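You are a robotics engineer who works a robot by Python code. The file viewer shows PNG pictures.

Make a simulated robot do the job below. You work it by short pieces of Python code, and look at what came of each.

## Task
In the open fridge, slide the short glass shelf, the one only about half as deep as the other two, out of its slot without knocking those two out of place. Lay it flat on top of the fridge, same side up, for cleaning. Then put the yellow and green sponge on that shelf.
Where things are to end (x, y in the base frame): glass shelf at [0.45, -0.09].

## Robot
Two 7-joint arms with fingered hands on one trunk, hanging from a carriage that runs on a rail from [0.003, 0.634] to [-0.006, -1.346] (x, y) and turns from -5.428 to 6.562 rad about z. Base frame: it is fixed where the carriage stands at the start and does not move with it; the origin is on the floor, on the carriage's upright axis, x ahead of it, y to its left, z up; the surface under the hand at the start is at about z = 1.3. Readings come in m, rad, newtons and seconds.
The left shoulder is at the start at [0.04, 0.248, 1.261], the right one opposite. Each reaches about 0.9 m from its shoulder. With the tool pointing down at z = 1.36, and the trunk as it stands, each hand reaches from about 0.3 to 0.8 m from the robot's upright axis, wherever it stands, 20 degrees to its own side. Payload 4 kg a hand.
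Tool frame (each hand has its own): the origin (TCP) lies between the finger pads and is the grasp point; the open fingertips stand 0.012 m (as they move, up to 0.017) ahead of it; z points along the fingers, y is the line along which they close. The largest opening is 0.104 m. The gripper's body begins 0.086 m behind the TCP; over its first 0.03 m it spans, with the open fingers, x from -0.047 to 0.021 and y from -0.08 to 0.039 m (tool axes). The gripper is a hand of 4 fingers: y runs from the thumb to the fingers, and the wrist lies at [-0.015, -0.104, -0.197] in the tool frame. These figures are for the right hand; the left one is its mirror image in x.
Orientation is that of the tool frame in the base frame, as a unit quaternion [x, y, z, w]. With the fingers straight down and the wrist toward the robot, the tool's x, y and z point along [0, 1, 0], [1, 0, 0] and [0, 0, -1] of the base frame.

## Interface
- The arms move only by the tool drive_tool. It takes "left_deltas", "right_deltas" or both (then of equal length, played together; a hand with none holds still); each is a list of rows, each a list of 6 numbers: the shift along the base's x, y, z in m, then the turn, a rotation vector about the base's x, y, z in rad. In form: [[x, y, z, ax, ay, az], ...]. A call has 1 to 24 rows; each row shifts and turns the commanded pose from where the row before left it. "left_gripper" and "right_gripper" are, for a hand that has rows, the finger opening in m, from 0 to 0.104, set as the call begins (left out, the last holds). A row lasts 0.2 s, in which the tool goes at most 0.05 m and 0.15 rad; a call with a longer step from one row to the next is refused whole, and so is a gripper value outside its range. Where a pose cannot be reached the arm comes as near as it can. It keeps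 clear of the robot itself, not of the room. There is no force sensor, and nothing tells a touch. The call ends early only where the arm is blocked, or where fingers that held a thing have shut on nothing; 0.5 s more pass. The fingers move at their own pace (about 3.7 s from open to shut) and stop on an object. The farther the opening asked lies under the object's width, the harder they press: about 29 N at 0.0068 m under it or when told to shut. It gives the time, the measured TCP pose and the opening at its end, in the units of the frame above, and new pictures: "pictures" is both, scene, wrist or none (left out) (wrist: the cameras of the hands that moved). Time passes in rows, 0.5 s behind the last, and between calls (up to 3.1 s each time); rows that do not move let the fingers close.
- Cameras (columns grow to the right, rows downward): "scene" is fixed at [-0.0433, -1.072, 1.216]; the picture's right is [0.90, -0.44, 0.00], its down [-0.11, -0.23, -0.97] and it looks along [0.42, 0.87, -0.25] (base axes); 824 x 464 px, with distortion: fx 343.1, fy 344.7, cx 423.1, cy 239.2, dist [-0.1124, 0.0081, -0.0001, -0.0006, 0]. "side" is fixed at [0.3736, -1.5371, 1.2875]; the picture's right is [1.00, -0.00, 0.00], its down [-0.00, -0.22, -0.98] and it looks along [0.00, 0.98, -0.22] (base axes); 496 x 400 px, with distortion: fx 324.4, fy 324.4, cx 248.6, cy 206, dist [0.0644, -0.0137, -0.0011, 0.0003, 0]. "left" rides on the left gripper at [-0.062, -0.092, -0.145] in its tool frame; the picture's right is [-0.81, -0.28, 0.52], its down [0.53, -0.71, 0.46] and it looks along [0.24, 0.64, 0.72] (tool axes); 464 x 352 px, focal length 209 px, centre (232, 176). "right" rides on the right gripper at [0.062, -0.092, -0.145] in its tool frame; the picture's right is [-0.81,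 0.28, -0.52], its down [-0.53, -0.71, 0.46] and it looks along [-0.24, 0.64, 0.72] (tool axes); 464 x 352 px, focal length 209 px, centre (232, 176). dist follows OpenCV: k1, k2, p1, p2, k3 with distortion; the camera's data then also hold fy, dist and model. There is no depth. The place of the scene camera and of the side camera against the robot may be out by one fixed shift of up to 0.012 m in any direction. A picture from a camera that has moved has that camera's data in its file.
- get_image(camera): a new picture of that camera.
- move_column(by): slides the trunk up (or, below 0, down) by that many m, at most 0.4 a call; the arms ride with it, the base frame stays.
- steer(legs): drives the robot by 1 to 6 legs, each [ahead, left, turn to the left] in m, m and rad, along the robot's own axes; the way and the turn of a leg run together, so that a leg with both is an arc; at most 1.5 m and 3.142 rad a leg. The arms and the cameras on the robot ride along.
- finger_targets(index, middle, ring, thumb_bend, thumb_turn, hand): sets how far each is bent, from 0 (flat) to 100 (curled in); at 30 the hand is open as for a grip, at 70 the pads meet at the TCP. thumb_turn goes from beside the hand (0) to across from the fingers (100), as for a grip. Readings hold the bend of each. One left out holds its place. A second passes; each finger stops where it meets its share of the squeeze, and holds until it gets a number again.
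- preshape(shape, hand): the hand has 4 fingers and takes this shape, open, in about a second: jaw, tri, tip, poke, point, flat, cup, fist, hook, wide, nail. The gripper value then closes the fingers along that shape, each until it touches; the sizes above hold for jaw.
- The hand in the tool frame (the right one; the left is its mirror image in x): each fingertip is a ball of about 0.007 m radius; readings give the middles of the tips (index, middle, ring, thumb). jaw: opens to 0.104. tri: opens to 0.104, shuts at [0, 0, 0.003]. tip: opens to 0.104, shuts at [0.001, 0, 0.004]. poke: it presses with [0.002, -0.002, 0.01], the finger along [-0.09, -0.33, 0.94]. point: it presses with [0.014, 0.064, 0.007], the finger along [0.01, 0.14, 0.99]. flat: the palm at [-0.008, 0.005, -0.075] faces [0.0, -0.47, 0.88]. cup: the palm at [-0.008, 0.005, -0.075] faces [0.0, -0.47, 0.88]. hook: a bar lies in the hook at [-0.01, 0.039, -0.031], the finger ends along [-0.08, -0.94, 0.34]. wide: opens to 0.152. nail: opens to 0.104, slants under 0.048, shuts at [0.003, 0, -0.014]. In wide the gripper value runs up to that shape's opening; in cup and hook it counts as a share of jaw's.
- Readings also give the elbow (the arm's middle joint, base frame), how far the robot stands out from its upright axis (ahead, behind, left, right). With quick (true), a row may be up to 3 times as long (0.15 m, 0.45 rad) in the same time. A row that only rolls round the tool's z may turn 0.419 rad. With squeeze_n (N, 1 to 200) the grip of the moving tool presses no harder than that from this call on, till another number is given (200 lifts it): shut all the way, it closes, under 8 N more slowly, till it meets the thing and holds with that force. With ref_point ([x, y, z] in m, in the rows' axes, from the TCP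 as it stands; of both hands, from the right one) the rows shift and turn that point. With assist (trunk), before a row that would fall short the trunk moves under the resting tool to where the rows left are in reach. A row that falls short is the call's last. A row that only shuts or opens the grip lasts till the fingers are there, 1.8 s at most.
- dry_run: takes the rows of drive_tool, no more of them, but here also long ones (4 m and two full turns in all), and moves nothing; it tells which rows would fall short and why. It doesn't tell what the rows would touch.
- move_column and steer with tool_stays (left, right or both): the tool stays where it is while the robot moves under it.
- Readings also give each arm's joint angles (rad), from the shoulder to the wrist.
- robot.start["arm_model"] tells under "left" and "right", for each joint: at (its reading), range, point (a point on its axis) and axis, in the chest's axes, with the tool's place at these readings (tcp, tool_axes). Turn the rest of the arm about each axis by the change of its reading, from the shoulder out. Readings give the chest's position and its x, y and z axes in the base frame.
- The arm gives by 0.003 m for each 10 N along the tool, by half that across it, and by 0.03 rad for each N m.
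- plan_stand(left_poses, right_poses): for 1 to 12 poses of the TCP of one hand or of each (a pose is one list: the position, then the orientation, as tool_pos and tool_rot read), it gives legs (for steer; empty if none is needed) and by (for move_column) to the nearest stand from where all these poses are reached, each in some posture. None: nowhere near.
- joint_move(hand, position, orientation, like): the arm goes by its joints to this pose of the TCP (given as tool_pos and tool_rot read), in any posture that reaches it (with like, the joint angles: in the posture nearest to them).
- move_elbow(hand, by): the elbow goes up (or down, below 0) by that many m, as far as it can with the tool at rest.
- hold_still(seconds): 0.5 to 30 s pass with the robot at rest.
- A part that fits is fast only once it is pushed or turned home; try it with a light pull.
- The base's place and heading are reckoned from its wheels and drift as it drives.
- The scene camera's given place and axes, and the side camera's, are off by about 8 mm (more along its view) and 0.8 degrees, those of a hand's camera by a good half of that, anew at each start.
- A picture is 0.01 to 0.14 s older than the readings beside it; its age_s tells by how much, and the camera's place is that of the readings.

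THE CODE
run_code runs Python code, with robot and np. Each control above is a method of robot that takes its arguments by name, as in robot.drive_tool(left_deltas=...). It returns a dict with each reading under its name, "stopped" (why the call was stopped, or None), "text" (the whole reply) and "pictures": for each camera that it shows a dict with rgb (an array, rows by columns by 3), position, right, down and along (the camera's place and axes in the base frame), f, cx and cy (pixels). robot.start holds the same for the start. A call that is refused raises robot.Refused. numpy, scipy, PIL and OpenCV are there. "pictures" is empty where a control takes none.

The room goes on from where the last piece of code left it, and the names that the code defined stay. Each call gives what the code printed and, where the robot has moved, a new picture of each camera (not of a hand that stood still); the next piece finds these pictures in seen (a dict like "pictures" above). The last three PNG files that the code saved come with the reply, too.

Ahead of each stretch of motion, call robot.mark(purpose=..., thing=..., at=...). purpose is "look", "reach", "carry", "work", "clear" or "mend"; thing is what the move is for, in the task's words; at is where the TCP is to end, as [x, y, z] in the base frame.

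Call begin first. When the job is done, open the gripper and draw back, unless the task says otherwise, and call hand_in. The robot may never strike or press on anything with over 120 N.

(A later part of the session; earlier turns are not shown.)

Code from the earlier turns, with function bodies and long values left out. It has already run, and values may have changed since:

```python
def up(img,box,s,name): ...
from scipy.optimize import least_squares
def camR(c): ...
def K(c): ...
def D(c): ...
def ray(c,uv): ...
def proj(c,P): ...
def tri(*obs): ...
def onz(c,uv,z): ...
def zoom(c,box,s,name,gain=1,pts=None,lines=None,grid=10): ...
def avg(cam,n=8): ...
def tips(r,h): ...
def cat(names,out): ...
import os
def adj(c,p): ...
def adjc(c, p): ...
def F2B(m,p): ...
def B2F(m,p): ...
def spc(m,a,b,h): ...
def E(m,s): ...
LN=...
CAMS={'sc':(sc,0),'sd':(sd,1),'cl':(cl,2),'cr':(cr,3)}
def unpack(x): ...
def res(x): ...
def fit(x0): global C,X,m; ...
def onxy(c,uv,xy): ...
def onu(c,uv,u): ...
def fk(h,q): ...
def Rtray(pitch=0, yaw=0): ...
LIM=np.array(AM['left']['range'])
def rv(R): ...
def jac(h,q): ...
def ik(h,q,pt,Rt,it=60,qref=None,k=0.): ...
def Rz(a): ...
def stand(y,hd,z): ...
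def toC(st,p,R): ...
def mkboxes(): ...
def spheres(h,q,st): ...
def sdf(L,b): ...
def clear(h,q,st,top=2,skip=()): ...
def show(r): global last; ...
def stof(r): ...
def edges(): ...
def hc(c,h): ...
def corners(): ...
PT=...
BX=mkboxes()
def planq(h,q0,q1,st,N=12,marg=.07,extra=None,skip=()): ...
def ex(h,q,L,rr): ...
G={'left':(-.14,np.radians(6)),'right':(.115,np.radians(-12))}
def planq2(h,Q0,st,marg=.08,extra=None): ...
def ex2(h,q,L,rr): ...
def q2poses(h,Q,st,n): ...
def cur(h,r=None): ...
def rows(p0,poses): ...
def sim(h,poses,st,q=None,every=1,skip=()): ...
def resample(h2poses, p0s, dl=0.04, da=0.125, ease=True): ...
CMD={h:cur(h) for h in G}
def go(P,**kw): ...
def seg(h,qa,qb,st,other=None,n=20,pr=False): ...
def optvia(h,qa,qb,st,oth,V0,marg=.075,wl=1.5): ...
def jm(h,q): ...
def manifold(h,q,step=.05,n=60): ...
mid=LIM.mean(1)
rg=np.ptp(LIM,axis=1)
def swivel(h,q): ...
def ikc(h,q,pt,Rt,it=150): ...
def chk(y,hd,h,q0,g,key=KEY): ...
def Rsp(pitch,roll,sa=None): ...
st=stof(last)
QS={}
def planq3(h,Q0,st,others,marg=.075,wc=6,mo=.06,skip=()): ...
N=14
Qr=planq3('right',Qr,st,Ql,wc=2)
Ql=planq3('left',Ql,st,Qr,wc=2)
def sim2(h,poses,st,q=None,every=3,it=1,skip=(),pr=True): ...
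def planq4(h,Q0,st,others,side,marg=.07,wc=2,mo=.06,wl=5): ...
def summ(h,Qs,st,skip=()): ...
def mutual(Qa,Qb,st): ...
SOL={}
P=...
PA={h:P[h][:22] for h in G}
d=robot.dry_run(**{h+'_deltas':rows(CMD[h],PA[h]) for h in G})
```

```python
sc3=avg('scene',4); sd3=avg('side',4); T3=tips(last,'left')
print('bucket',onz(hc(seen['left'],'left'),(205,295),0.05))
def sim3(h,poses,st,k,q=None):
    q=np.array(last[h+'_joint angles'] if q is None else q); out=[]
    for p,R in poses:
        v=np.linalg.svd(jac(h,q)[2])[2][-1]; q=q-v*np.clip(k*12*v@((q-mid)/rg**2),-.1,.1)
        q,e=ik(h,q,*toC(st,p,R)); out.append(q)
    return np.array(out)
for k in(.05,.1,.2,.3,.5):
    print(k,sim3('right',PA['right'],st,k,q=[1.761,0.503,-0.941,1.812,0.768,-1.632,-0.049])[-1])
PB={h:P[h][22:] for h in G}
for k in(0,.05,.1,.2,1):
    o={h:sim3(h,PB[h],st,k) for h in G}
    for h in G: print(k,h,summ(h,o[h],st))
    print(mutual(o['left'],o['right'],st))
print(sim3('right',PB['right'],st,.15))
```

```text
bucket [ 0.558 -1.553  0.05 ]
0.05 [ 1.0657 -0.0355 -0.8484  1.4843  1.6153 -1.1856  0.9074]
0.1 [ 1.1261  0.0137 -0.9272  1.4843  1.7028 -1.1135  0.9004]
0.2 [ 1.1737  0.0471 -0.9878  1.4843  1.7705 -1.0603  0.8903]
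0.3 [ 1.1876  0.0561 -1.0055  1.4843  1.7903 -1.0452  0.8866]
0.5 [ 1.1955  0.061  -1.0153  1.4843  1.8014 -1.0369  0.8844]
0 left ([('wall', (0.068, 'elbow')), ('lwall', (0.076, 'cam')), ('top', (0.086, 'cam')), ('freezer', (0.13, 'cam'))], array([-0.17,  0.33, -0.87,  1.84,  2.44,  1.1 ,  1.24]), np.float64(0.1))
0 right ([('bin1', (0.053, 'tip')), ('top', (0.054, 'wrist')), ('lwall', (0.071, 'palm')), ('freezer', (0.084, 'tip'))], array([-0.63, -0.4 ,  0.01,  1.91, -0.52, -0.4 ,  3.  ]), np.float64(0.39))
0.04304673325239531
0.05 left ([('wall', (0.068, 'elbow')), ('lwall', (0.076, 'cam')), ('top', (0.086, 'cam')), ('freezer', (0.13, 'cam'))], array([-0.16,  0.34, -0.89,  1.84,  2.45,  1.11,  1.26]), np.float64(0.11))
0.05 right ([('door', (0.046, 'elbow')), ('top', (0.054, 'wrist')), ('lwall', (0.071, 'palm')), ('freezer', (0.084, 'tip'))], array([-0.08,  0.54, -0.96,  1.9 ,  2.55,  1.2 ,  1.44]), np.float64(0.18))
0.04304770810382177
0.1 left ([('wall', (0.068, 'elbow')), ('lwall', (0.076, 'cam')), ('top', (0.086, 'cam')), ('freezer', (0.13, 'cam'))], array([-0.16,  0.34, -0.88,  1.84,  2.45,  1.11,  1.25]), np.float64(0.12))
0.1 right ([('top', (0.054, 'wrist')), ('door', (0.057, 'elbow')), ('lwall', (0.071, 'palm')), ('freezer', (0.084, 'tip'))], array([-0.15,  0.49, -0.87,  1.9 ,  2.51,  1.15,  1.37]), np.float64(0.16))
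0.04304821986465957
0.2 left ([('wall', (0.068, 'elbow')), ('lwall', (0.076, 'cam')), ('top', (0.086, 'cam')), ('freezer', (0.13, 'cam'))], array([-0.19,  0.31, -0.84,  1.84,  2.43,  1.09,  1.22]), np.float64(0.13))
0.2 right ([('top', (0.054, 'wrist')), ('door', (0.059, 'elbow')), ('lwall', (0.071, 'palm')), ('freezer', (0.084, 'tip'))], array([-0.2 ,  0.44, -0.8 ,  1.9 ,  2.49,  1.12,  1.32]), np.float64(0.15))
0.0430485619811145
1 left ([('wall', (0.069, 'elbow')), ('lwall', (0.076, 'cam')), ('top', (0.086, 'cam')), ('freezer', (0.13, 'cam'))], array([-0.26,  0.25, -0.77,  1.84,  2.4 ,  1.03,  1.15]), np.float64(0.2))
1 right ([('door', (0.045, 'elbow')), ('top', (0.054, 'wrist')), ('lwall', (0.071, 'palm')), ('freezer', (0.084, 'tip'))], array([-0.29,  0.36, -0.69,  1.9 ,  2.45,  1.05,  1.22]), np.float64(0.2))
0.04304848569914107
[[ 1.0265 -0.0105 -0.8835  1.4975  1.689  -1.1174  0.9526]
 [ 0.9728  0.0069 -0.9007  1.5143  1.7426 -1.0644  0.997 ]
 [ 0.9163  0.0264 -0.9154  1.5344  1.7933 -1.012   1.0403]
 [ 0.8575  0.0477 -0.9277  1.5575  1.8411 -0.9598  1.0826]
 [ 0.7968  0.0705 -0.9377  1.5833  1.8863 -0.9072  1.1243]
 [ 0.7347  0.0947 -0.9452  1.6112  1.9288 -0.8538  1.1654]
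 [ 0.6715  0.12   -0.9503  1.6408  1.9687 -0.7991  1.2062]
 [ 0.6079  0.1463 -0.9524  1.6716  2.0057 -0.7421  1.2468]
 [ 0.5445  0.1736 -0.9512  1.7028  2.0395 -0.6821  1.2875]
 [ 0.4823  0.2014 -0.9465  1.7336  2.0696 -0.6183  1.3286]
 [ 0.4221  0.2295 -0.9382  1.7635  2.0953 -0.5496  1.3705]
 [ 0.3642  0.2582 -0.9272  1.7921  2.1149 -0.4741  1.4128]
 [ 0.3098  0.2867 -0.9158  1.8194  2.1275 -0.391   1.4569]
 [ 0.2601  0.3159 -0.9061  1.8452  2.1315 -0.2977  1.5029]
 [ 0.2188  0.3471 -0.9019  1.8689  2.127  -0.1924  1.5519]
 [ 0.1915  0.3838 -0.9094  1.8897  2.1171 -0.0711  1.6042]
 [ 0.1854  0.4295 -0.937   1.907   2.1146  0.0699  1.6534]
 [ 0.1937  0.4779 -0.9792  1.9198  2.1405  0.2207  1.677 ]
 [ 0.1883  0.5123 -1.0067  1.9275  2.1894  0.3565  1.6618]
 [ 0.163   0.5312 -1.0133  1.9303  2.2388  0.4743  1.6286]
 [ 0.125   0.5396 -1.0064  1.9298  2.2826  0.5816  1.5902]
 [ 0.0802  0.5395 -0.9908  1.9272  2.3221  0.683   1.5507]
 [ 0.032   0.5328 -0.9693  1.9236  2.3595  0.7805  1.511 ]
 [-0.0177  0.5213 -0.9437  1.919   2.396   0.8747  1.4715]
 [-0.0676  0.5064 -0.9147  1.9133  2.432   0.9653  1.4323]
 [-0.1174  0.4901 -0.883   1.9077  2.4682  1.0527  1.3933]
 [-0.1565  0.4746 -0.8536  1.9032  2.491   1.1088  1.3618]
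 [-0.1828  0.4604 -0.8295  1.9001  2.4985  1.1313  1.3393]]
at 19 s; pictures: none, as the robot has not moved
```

```python
def planq5(h,Q0,st,others,marg=.07,mo=.06,wl=5,wn=6,side=1):
    q0,q1=Q0[0],Q0[-1]; OS=[spheres('left' if h=='right' else 'right',o,st) for o in others]
    trunk=(st[0]+[0,0,.25],st[1],np.array([.1,.15,.4])); cache={}
    def per(i,q):
        key=(i,q.tobytes())
        if key not in cache:
            L,rr,n=spheres(h,q,st); d=np.min([sdf(L,b)-(.01 if k=='door' else 0) for k,b in BX.items()],0)-rr; L2,r2,_=OS[i]
            v=np.linalg.svd(jac(h,q)[2])[2][-1]
            cache[key]=(np.r_[15*np.maximum(0,marg-d),15*np.maximum(0,mo-(np.linalg.norm(L[:,None]-L2[None],axis=2)-rr[:,None]-r2[None]).min(1)),15*np.maximum(0,.03-(sdf(L,trunk)-rr))[1:],
              5*np.maximum(0,LIM[:,0]+.25-q),5*np.maximum(0,q-LIM[:,1]+.25),6*np.exp(-(q[5]/.4)**2)*max(0,.95-side*(q[4]-np.pi/2))],L[-2],v)
        return cache[key]
    def f(x):
        Q=np.vstack([q0,x.reshape(-1,7),q1]); o=[per(i,q) for i,q in enumerate(Q)]; dQ=np.diff(Q,axis=0)
        return np.concatenate([dQ.ravel(),3*np.diff(Q,2,axis=0).ravel(),wl*np.diff([a[1] for a in o],axis=0).ravel()]+[a[0] for a in o]+[wn*a[2]*(a[2]@d) for a,d in zip(o,dQ)])
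    o=least_squares(f,(Q0[1:-1]).ravel(),max_nfev=40); print('cost',o.cost); return np.vstack([q0,o.x.reshape(-1,7),q1])
a,b,_=SOL[1]; a=a[6:].copy(); b=b[6:].copy(); a[0]=last['left_joint angles']; b[0]=last['right_joint angles']
b=planq5('right',b,st,a,wn=3); a=planq5('left',a,st,b,wn=3)
def fix(h,poses):
    p,R,_,_=fk(h,np.array(last[h+'_joint angles'])); off=CMD[h][0]-(st[1]@p+st[0]); return [(p+off,R) for p,R in poses]
PB=resample({'left':fix('left',q2poses('left',a,st,60)),'right':fix('right',q2poses('right',b,st,60))},CMD,dl=.048,da=.145,ease=False); print(len(PB['left']))
for k in(0,.05,.15,1):
    o={h:sim3(h,PB[h],st,k) for h in G}
    for h in G: print(k,h,summ(h,o[h],st))
    print(mutual(o['left'],o['right'],st))
print(sim3('right',PB['right'],st,.055)[::2])
```

```text
cost 1.7084584542549264
cost 0.704006003919912
26
0 left ([('wall', (0.068, 'elbow')), ('lwall', (0.077, 'cam')), ('top', (0.087, 'cam')), ('freezer', (0.13, 'cam'))], array([-0.22,  0.29, -0.81,  1.84,  2.42,  1.06,  1.19]), np.float64(0.11))
0 right ([('top', (0.057, 'wrist')), ('door', (0.078, 'elbow')), ('lwall', (0.085, 'palm')), ('bin1', (0.103, 'tip'))], array([-0.12,  0.5 , -0.91,  1.9 ,  2.53,  1.17,  1.4 ]), np.float64(0.2))
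0.05204682658876607
0.05 left ([('wall', (0.068, 'elbow')), ('lwall', (0.077, 'cam')), ('top', (0.087, 'cam')), ('freezer', (0.13, 'cam'))], array([-0.17,  0.34, -0.87,  1.84,  2.45,  1.1 ,  1.25]), np.float64(0.12))
0.05 right ([('top', (0.057, 'wrist')), ('lwall', (0.085, 'palm')), ('door', (0.094, 'elbow')), ('bin1', (0.103, 'tip'))], array([-0.23,  0.42, -0.78,  1.9 ,  2.47,  1.1 ,  1.29]), np.float64(0.15))
0.05204997541285526
0.15 left ([('wall', (0.068, 'elbow')), ('lwall', (0.077, 'cam')), ('top', (0.087, 'cam')), ('freezer', (0.13, 'cam'))], array([-0.15,  0.35, -0.9 ,  1.84,  2.46,  1.12,  1.26]), np.float64(0.13))
0.15 right ([('top', (0.057, 'wrist')), ('door', (0.084, 'elbow')), ('lwall', (0.085, 'palm')), ('bin1', (0.103, 'tip'))], array([-0.22,  0.42, -0.78,  1.9 ,  2.48,  1.1 ,  1.3 ]), np.float64(0.15))
0.05204958724356533
1 left ([('wall', (0.068, 'elbow')), ('lwall', (0.077, 'cam')), ('top', (0.087, 'cam')), ('freezer', (0.13, 'cam'))], array([-0.24,  0.27, -0.78,  1.84,  2.41,  1.05,  1.17]), np.float64(0.21))
1 right ([('top', (0.057, 'wrist')), ('door', (0.06, 'elbow')), ('lwall', (0.085, 'palm')), ('bin1', (0.103, 'tip'))], array([-0.26,  0.38, -0.74,  1.9 ,  2.46,  1.08,  1.26]), np.float64(0.2))
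0.05204685091339585
[[ 0.9909 -0.0033 -0.856   1.5349  1.6881 -1.1343  0.9242]
 [ 0.8107  0.047  -0.8393  1.6177  1.813  -1.0602  0.9618]
 [ 0.6387  0.1007 -0.8216  1.6817  1.9323 -0.9824  1.0024]
 [ 0.4762  0.1531 -0.7993  1.7328  2.0432 -0.8977  1.0482]
 [ 0.3242  0.2008 -0.7708  1.7756  2.1432 -0.8015  1.1014]
 [ 0.1828  0.2426 -0.7374  1.8149  2.2287 -0.6873  1.1633]
 [ 0.0551  0.2789 -0.7029  1.854   2.2939 -0.5455  1.2352]
 [-0.0508  0.3143 -0.6753  1.8919  2.331  -0.3632  1.3164]
 [-0.1209  0.3604 -0.671   1.9231  2.3396 -0.1303  1.402 ]
 [-0.1411  0.428  -0.7117  1.9402  2.3516  0.1529  1.4672]
 [-0.1398  0.4772 -0.7701  1.9418  2.4104  0.4491  1.4584]
 [-0.1631  0.4723 -0.7925  1.9302  2.4637  0.7216  1.395 ]
 [-0.2045  0.4362 -0.785   1.9094  2.4785  0.9768  1.3235]]
at 19 s; pictures: none, as the robot has not moved
```

```python
PB2={h:PB[h][:24] for h in G}
d=robot.dry_run(**{h+'_deltas':rows(CMD[h],PB2[h]) for h in G}); print(d['text'][:200])
if 'every row is in reach' in d['text']:
    r=go(PB2)
def colcheck(z1):
    s=stof(last)
    for h in G:
        print(h,sorted(sum([clear(h,np.array(last[h+'_joint angles']),(np.r_[s[0][:2],z],s[1])) for z in np.linspace(s[0][2],z1,25)],[]))[:3])
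colcheck(.89)
```

```text
every row is in reach
left fingertips at the last pose, as now bent (base frame): [[0.168, -0.267, 0.848], [0.182, -0.276, 0.848], [0.194, -0.289, 0.849], [0.167, -0.262, 0.965]]
right fingertips at t
stopped None t 23.8 base [-0.0049, -0.6619, 0.96] chest [-0.003, -0.6626, 1.4113] [-0.533, 0.23]
left F [-0.1319 -0.1342  0.9067] w 0.1037 [30.0, 30.0, 30.0, 30.0, 97.0] q [-0.218, 0.34, -0.789, 1.817, 2.443, 0.841, 1.199] elb [-0.2838, -0.4757, 1.1017]
right F [ 0.071  -0.1168  0.9444] w 0.1037 [30.0, 30.0, 30.0, 30.0, 97.0] q [-0.175, 0.473, -0.803, 1.93, 2.484, 0.862, 1.372] elb [0.3143, -0.8686, 1.1108]
left err [-0.0011 -0.0007  0.0003] [ 0.002 -0.005 -0.001]
right err [0.0013 0.0004 0.0006] [-0.002  0.003  0.002]
left [(0.098, 'wall', 'elbow'), (0.098, 'wall', 'elbow'), (0.098, 'wall', 'elbow')]
right [(0.035, 'bin1', 'elbow'), (0.035, 'bin1', 'elbow'), (0.035, 'bin1', 'elbow')]
at 24 s; pictures: scene, right, left, side
```

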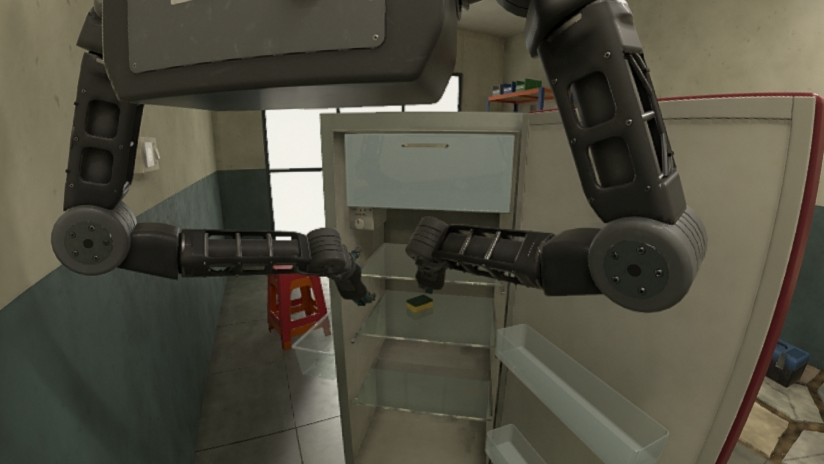

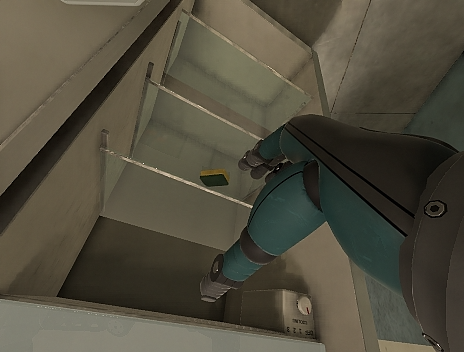

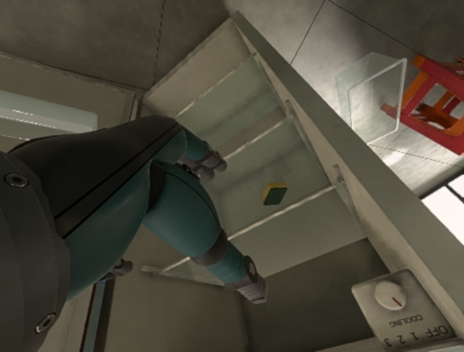

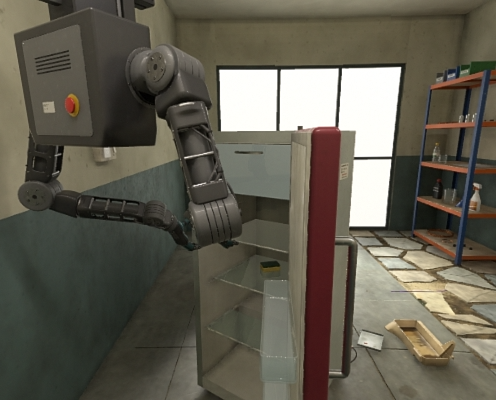

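```python
cl4=avg('left',6); cr4=avg('right',6)
def spongepts(): return F2B(m,[spc(m,a,b,h) for a in(-1,1) for b in(-1,1) for h in(0,1)])
def allpts(): return np.vstack([corners(),spongepts()])
zoom(hc(cr4,'right'),(85,0,325,240),5,'a.png',1.9,pts=allpts())
zoom(hc(cl4,'left'),(140,0,380,290),4,'b.png',2.0,pts=allpts())
```

```text
at 24 s; pictures: a.png, b.png
```

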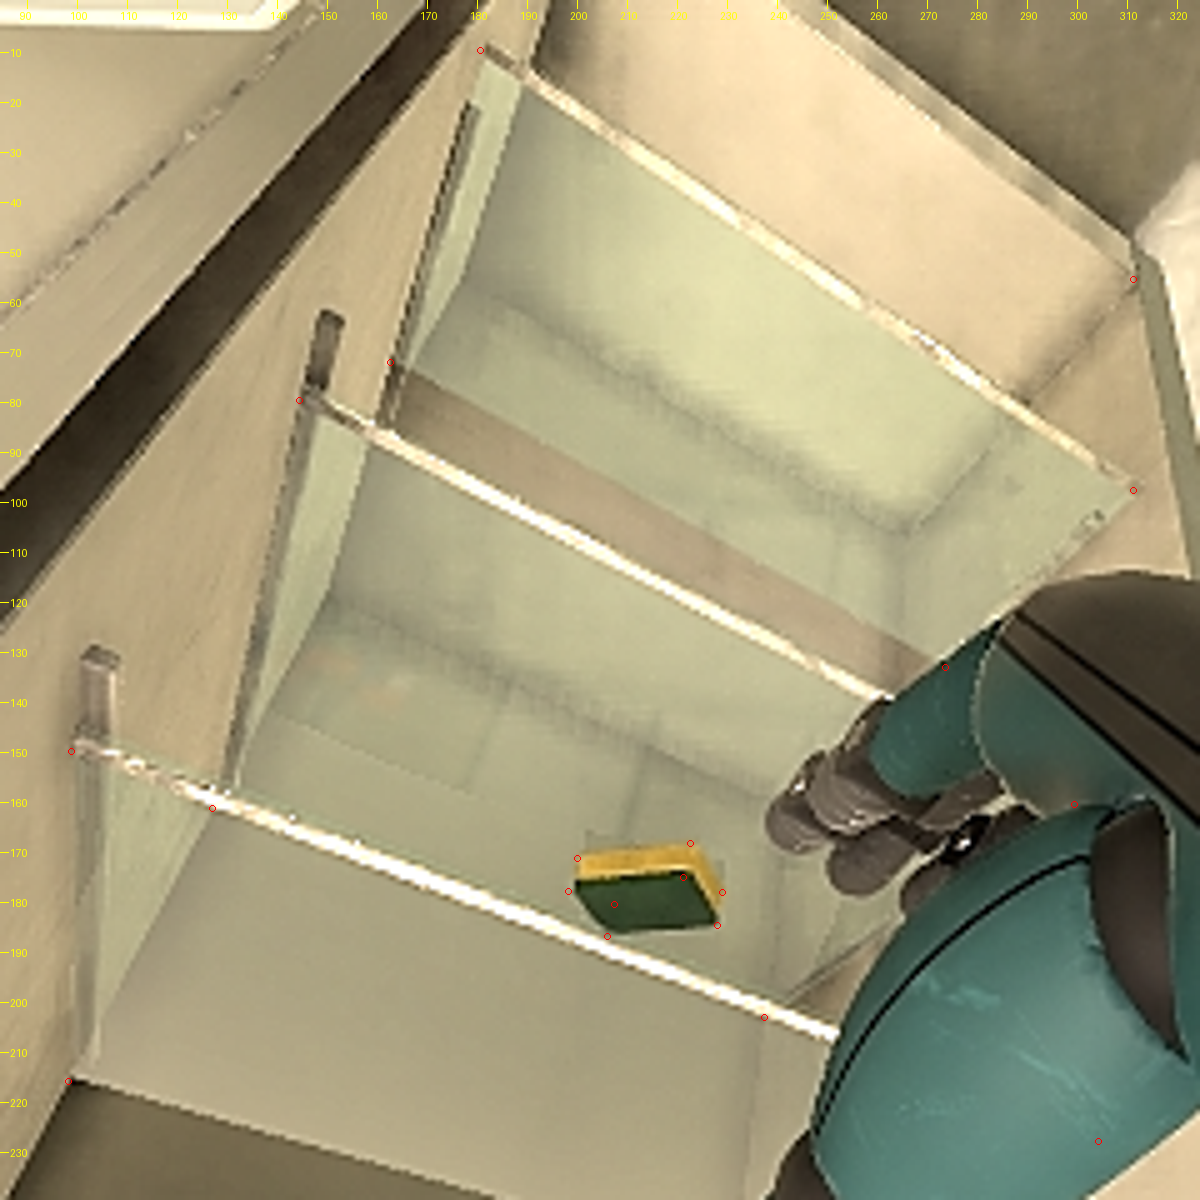

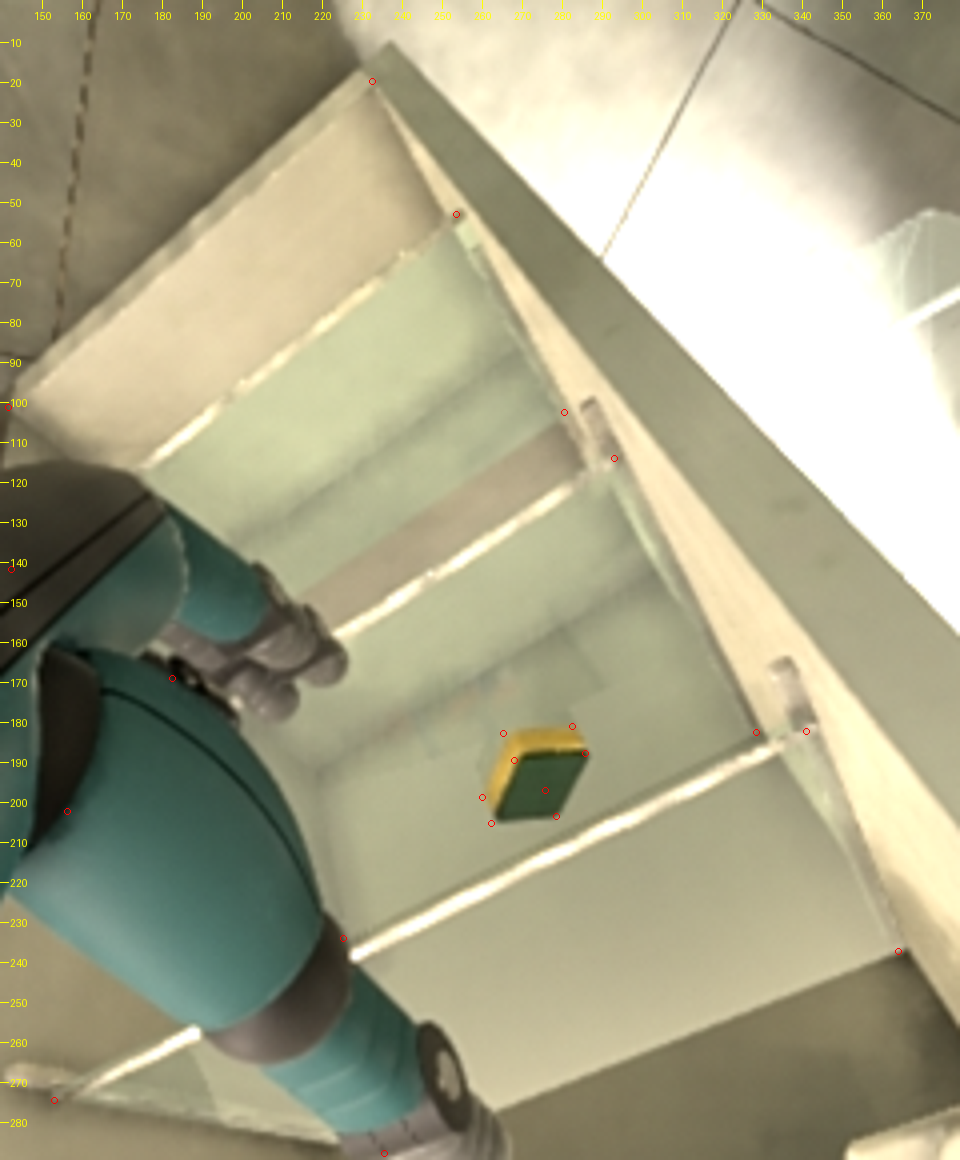

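```python
CAMS['cl4']=(cl4,2); CAMS['cr4']=(cr4,3)
PT+=[('cr4','Ws,w3f,z3',(181,8)),('cr4','-Ws,w3f,z3',(313,97)),('cr4','Ws,w3b,z3',(162,71.5)),('cr4','Ws,wf,z2',(144.3,77)),('cr4','Ws,wf,z1',(99,147)),('cr4','Ws,wb,z1',(98.5,214.7)),
('cl4','-Ws,w3f,z3',(254.5,51.5)),('cl4','-Ws,w3b,z3',(281,102)),('cl4','-Ws,wb,z1',(365.5,236.7)),('cl4','-Ws,wf,z1',(342.5,179.5)),
('cr4','sp(1,-1,1)',(205.8,186.2)),('cr4','sp(1,1,1)',(228.3,184.5)),('cr4','sp(-1,-1,1)',(198.8,176.8)),('cr4','sp(-1,1,1)',(222.3,174.7))][:10]
r=robot.move_column(by=-.2); show(r)
cl5=avg('left',6); cr5=avg('right',6)
r=robot.move_column(by=-.32); show(r)
cl6=avg('left',6); cr6=avg('right',6)
zoom(hc(cr5,'right'),(70,0,360,300),4,'a.png',1.9,pts=allpts())
zoom(hc(cl5,'left'),(120,20,380,300),4,'b.png',2.0,pts=allpts())
print(proj(hc(cr4,'right'),spongepts()),proj(hc(cr5,'right'),spongepts()),proj(hc(cl5,'left'),spongepts()))
```

```text
stopped None t 26.8 base [-0.0049, -0.6619, 0.96] chest [-0.0034, -0.6621, 1.2108] [-0.333, 0.43]
left F [-0.1316 -0.1333  0.7074] w 0.1037 [30.0, 30.0, 30.0, 30.0, 97.0] q [-0.213, 0.344, -0.794, 1.817, 2.445, 0.845, 1.203] elb [-0.2836, -0.4738, 0.8982]
right F [ 0.0705 -0.1176  0.7455] w 0.1037 [30.0, 30.0, 30.0, 30.0, 97.0] q [-0.176, 0.473, -0.801, 1.934, 2.485, 0.864, 1.368] elb [0.3117, -0.8706, 0.9118]
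stopped None t 31.3 base [-0.0049, -0.6619, 0.96] chest [-0.0039, -0.6617, 0.8921] [-0.013, 0.75]
left F [-0.1314 -0.1326  0.387 ] w 0.1037 [30.0, 30.0, 30.0, 30.0, 97.0] q [-0.213, 0.344, -0.794, 1.817, 2.445, 0.845, 1.203] elb [-0.2826, -0.4755, 0.581]
right F [ 0.07   -0.1188  0.4253] w 0.1037 [30.0, 30.0, 30.0, 30.0, 97.0] q [-0.176, 0.473, -0.801, 1.934, 2.484, 0.862, 1.37] elb [0.3125, -0.8703, 0.5932]
[[222.5822 168.1222]
 [221.2815 174.9541]
 [229.038  177.9703]
 [227.956  184.6043]
 [199.9692 171.1067]
 [198.2261 177.7031]
 [207.4419 180.3847]
 [205.9551 186.7931]] [[212.3732 220.3984]
 [210.5795 229.9287]
 [220.6111 228.2151]
 [219.1528 237.269 ]
 [186.4371 221.2726]
 [184.0663 230.3325]
 [195.992  228.6636]
 [194.0111 237.2916]] [[287.3898 238.3961]
 [291.5111 248.8211]
 [307.8411 235.1602]
 [312.558  245.2435]
 [278.6477 251.7337]
 [282.0509 261.4282]
 [297.1422 248.5759]
 [301.0327 257.9824]]
at 31 s; pictures: scene, right, left, side, a.png, b.png
```

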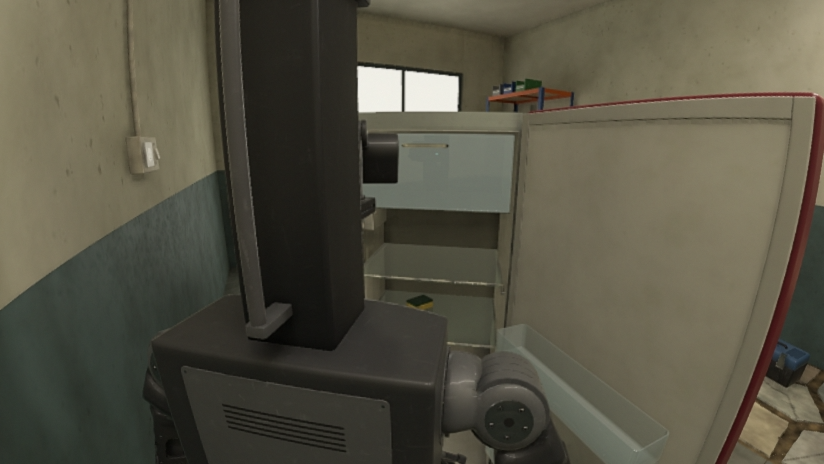

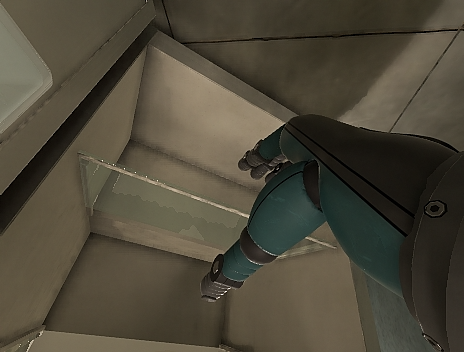

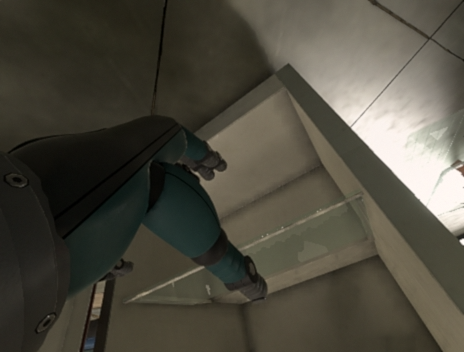

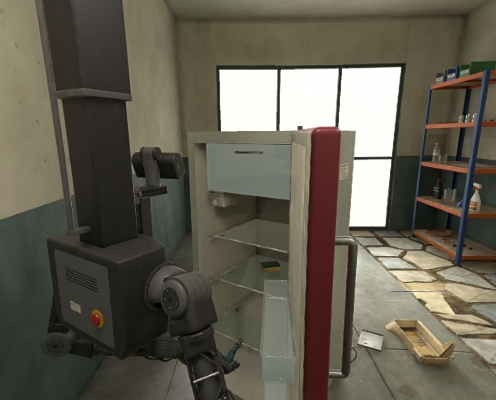

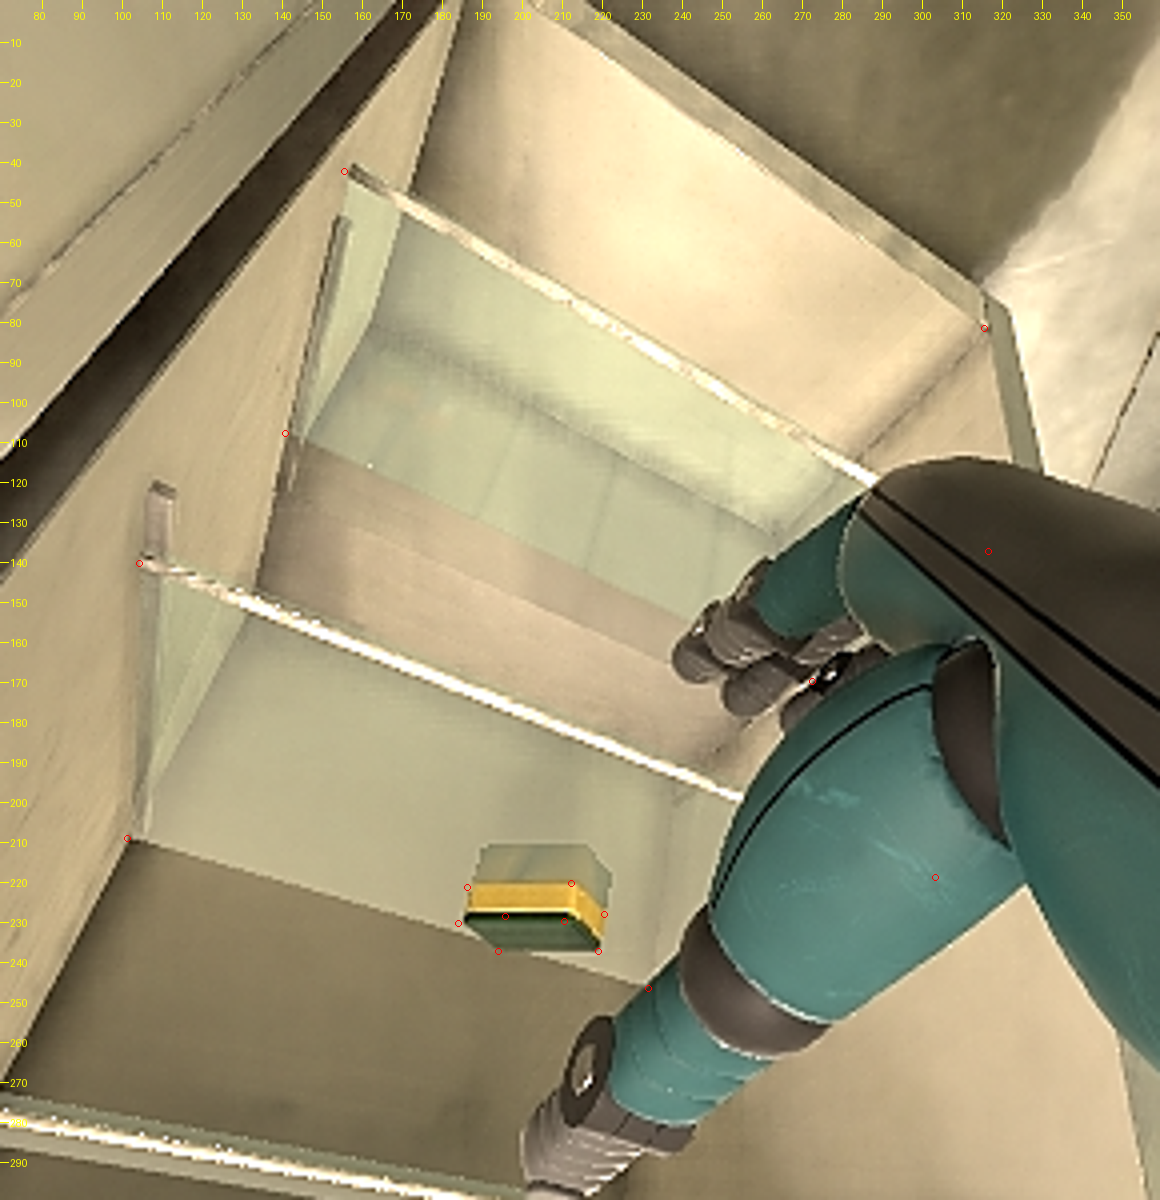

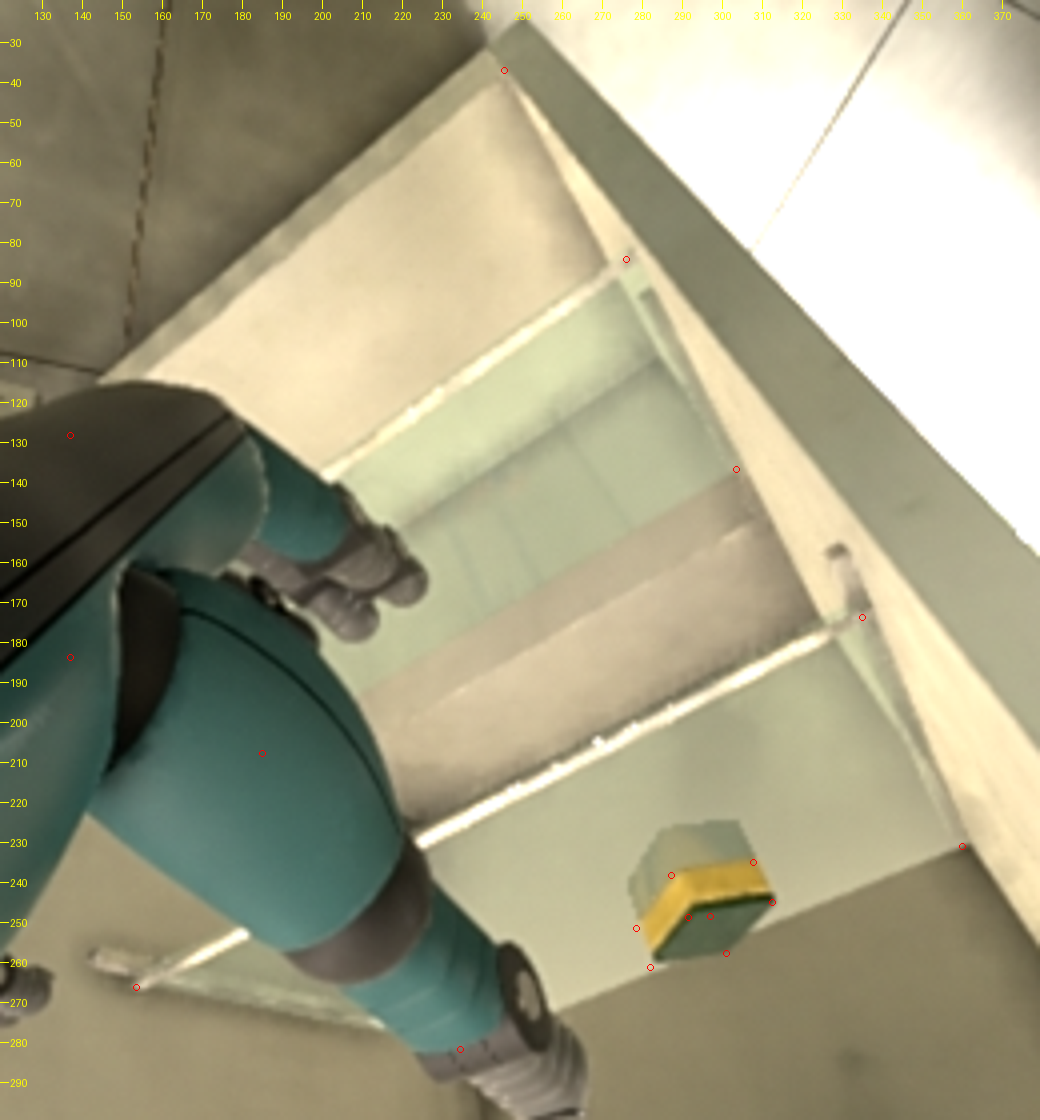

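```python
CAMS['cl5']=(cl5,2); CAMS['cr5']=(cr5,3)
PT+=[('cr4','sp(1,-1,1)',(205.8,186.2)),('cr4','sp(1,1,1)',(228.3,184.5)),('cr4','sp(-1,-1,0)',(223.5,167.8))]
PT=PT[:-3]
# order of spongepts: (a,b,h) = (-1,-1),(-1,1),(1,-1),(1,1)
PT+=[('cr4','sp(-1,-1,0)',(223.7,167.8)),('cr4','sp(-1,1,1)',(228.3,184.6)),('cr4','sp(1,-1,0)',(200,170.3)),('cr4','sp(1,1,1)',(206,186.3)),
('cr5','sp(-1,-1,0)',(213.3,219.7)),('cr5','sp(-1,1,1)',(219.7,237)),('cr5','sp(1,-1,0)',(186.8,220.3)),('cr5','sp(1,-1,1)',(184.8,229.5)),('cr5','sp(1,1,1)',(194,237)),
('cl5','sp(-1,-1,0)',(288.3,237)),('cl5','sp(-1,1,0)',(308.5,234.3)),('cl5','sp(-1,1,1)',(313.3,244.7)),('cl5','sp(1,-1,1)',(283,260.5)),('cl5','sp(1,-1,0)',(279.5,251)),
('cl4','sp(-1,1,1)',(286.7,187.5)),('cl4','sp(1,-1,1)',(263,204.8)),('cl4','sp(1,1,1)',(278.7,203.5)),
('cr5','Ws,w3f,z3',(157,41.2)),('cr5','Ws,w3b,z3',(141,107.3)),('cr5','Ws,wf,z2',(104.8,138.8)),('cr5','Ws,wb,z2',(102,208.7)),
('cl5','-Ws,w3f,z3',(277.3,82.3)),('cl5','-Ws,w3b,z3',(304,136)),('cl5','-Ws,wf,z2',(337,172)),('cl5','-Ws,wb,z2',(361.5,230))]
LN+=[('cr5','-Ws,w3f,z3','Ws,w3f,z3',[(175,52.2),(230,85.7),(285,117.3)]),('cl5','-Ws,w3f,z3','Ws,w3f,z3',[(202,137.5),(226,120),(266,91)]),
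('cr5','-Ws,wf,z2','Ws,wf,z2',[(140,153.3),(200,177),(252,197.7)]),('cl5','-Ws,wf,z2','Ws,wf,z2',[(226,229.3),(320,181)])]
zoom(hc(cr6,'right'),(55,130,175,250),8,'a.png',2,pts=allpts())
zoom(hc(cl6,'left'),(290,170,400,280),8,'b.png',2.2,pts=allpts())
zoom(hc(cl6,'left'),(105,250,205,320),7,'c1.png',2.2,pts=allpts());zoom(hc(cr6,'right'),(270,215,360,285),7,'c2.png',2.2,pts=allpts());cat(['c1.png','c2.png'],'c.png');os.remove('c1.png'); os.remove('c2.png')
```

```text
at 31 s; pictures: a.png, b.png, c.png
```

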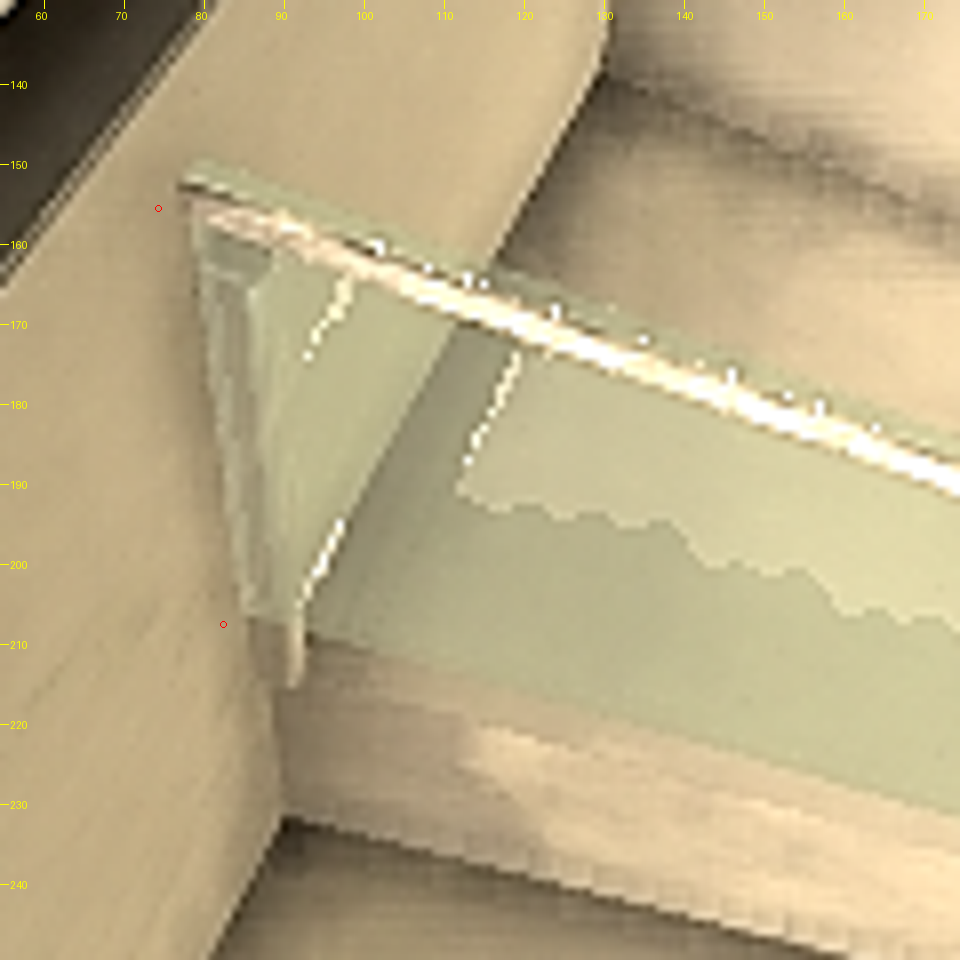

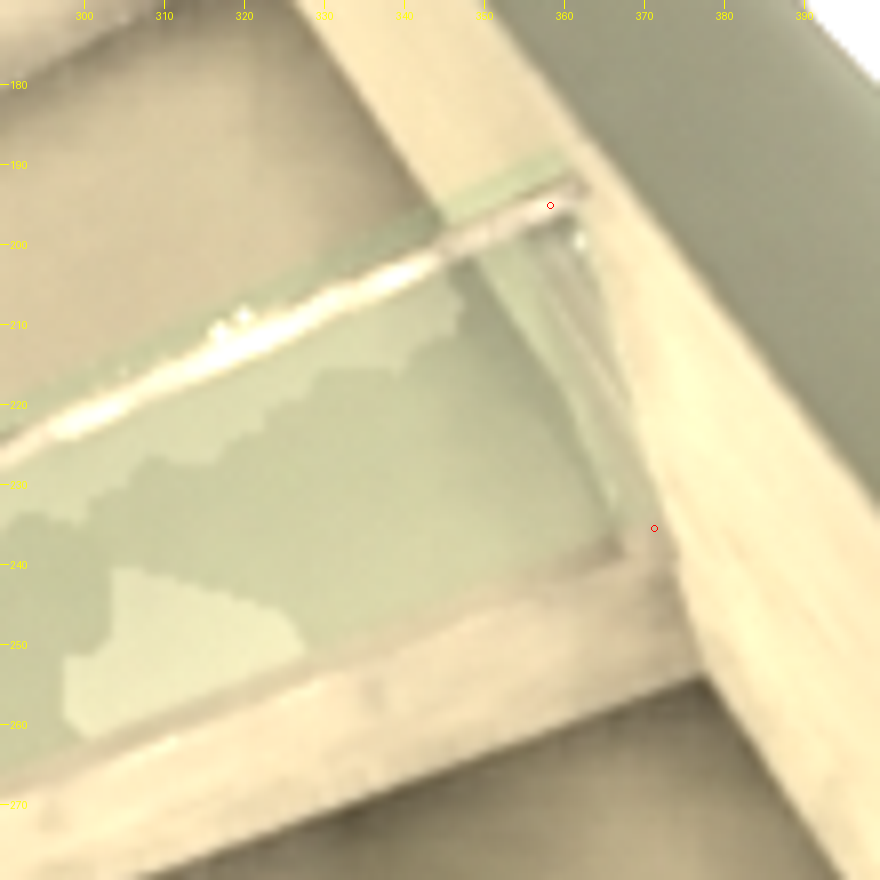

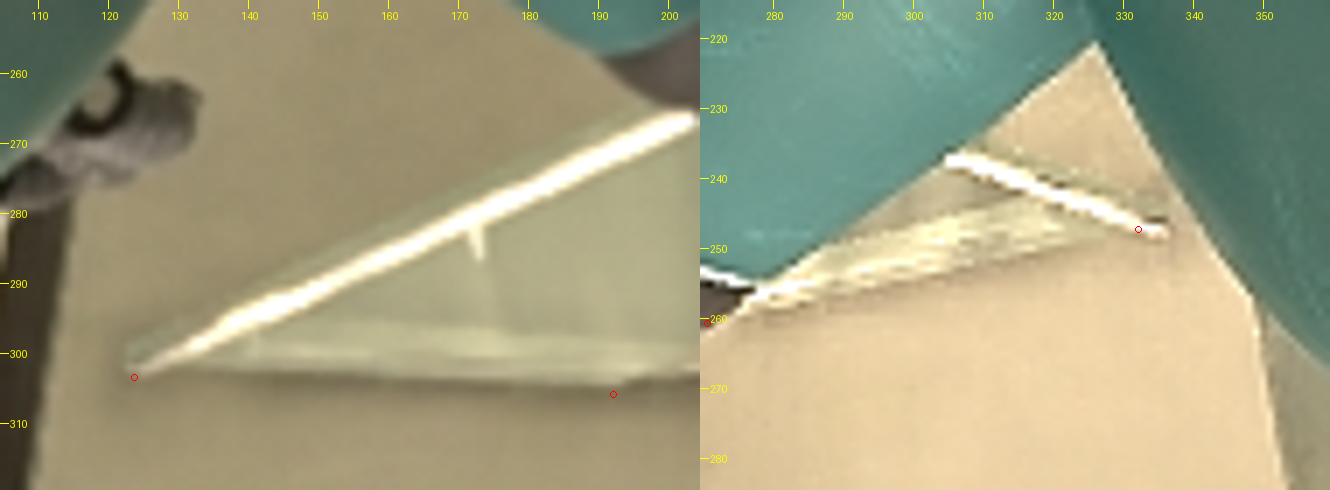

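```python
CAMS['cl6']=(cl6,2); CAMS['cr6']=(cr6,3)
PT+=[('cr6','Ws,w3f,z3',(77,154.3)),('cr6','Ws,w3b,z3',(85,206)),('cr6','-Ws,w3f,z3',(336.5,248)),('cl6','-Ws,w3f,z3',(363,192.7)),('cl6','Ws,w3f,z3',(123,302.7)),('cl6','Ws,w3b,z3',(192,304.5))]
LN+=[('cr6','-Ws,w3f,z3','Ws,w3f,z3',[(110,166.5),(172,188.5),(310,238.7)]),('cl6','-Ws,w3f,z3','Ws,w3f,z3',[(300,221.7),(340,203.5),(150,290.7),(200,267.3)]),
('cr6','-Ws,w3b,z3','Ws,w3b,z3',[(174,231)]),('cl6','-Ws,w3b,z3','Ws,w3b,z3',[(291,265),(350,243)]),('cl6','-Wi,0,0','-Wi,0,1',[(350.5,170),(399,233)]),('cl6','-Wo,0,0','-Wo,0,1',[(391,170),(399,179)])]
PT=[(k,s.replace('w3b,z3','w3b,z3-.002').replace('wb,z2','wb,z2-.002').replace('wb,z1','wb,z1-.002'),uv) for k,s,uv in PT]
LN=[(k,a.replace('w3b,z3','w3b,z3-.002'),b.replace('w3b,z3','w3b,z3-.002'),u) for k,a,b,u in LN]
def spc(m,a,b,h):
    c,s=np.cos(m['sa']),np.sin(m['sa']); x,y=a*m['sl'],b*m['sb']
    return [m['su']+c*x-s*y,m['sw']+s*x+c*y,m['z2']-.002+h*m['sh']]
Tl,Tr=tips(last,'left'),tips(last,'right')
print(proj(hc(cr6,'right'),Tr),proj(hc(cl6,'left'),Tl))
fit(X); BX=mkboxes()
print(proj(hc(cr6,'right'),Tr),proj(hc(cl6,'left'),Tl))
def onw(c,uv,w):
    o,d=ray(c,uv); o2=B2F(m,o); d2=B2F(m,o+d)-o2; return o2+d2*(w-o2[1])/d2[1]
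print('bottom',onw(C['cr6'],(80,149.3),m['w3f']),'glass top',onw(C['cr6'],(77,152.7),m['w3f']),onw(C['cr6'],(119,162.8),m['w3f']),onw(C['cr6'],(112,169),m['w3f']),onw(C['cl6'],(358.5,187.5),m['w3f']))
zoom(C['cr6'],(180,100,464,352),4,'a.png',1.8,pts=Tr)
```

```text
[[243.2946 164.2853]
 [254.9789 172.2671]
 [270.0706 179.6059]
 [211.8425 282.9397]] [[221.2788 165.3899]
 [209.452  173.727 ]
 [194.8198 179.8067]
 [256.6292 284.8788]]
rms 0.8084874742350906 max 3.419267026249031 178
[[-0.0056  0.002   0.0105 -0.008   0.0029 -0.0129]
 [ 0.0003  0.0005  0.0022  0.0002  0.0092  0.0065]
 [ 0.0015  0.0014  0.0016 -0.0019  0.0056  0.0071]
 [-0.0034  0.0009 -0.002  -0.0078  0.0041  0.0002]]
{'ox': (0.3514, 0.0007), 'oy': (-0.2322, 0.0008), 'yaw': (-0.6101, 0.0012), 'Wo': (0.2804, 0.0006), 'Wi': (0.2456, 0.0006), 'Dp': (0.5591, 0.0014), 'H': (1.2996, 0.0008), 'zt': (1.2531, 0.0013), 'z1': (0.8077, 0.0011), 'z2': (0.589, 0.0012), 'z3': (0.3525, 0.0011), 'wf': (0.094, 0.0017), 'wb': (0.484, 0.003), 'w3f': (0.023, 0.0012), 'w3b': (0.231, 0.0015), 'Ws': (0.2419, 0.0004), 'wfl': (0.0744, 0.0038), 'zfb': (1.0358, 0.0015), 'zft': (1.2485, 0.0013), 'Wf': (0.2415, 0.0014), 'su': (-0.0595, 0.0006), 'sw': (0.3452, 0.0018), 'sa': (0.8645, 0.0121), 'sl': (0.0461, 0.0006), 'sb': (0.0307, 0.0006), 'sh': (0.0306, 0.0009)}
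[[244.9276 163.8389]
 [256.5901 171.834 ]
 [271.7045 179.1772]
 [214.2748 282.668 ]] [[221.4133 165.3275]
 [209.5714 173.6973]
 [194.917  179.8083]
 [257.0318 285.227 ]]
bottom [0.2408 0.023  0.3436] glass top [0.2414 0.023  0.3498] [0.1923 0.023  0.3423] [0.1963 0.023  0.355 ] [-0.2437  0.023   0.3439]
at 31 s; pictures: a.png
```

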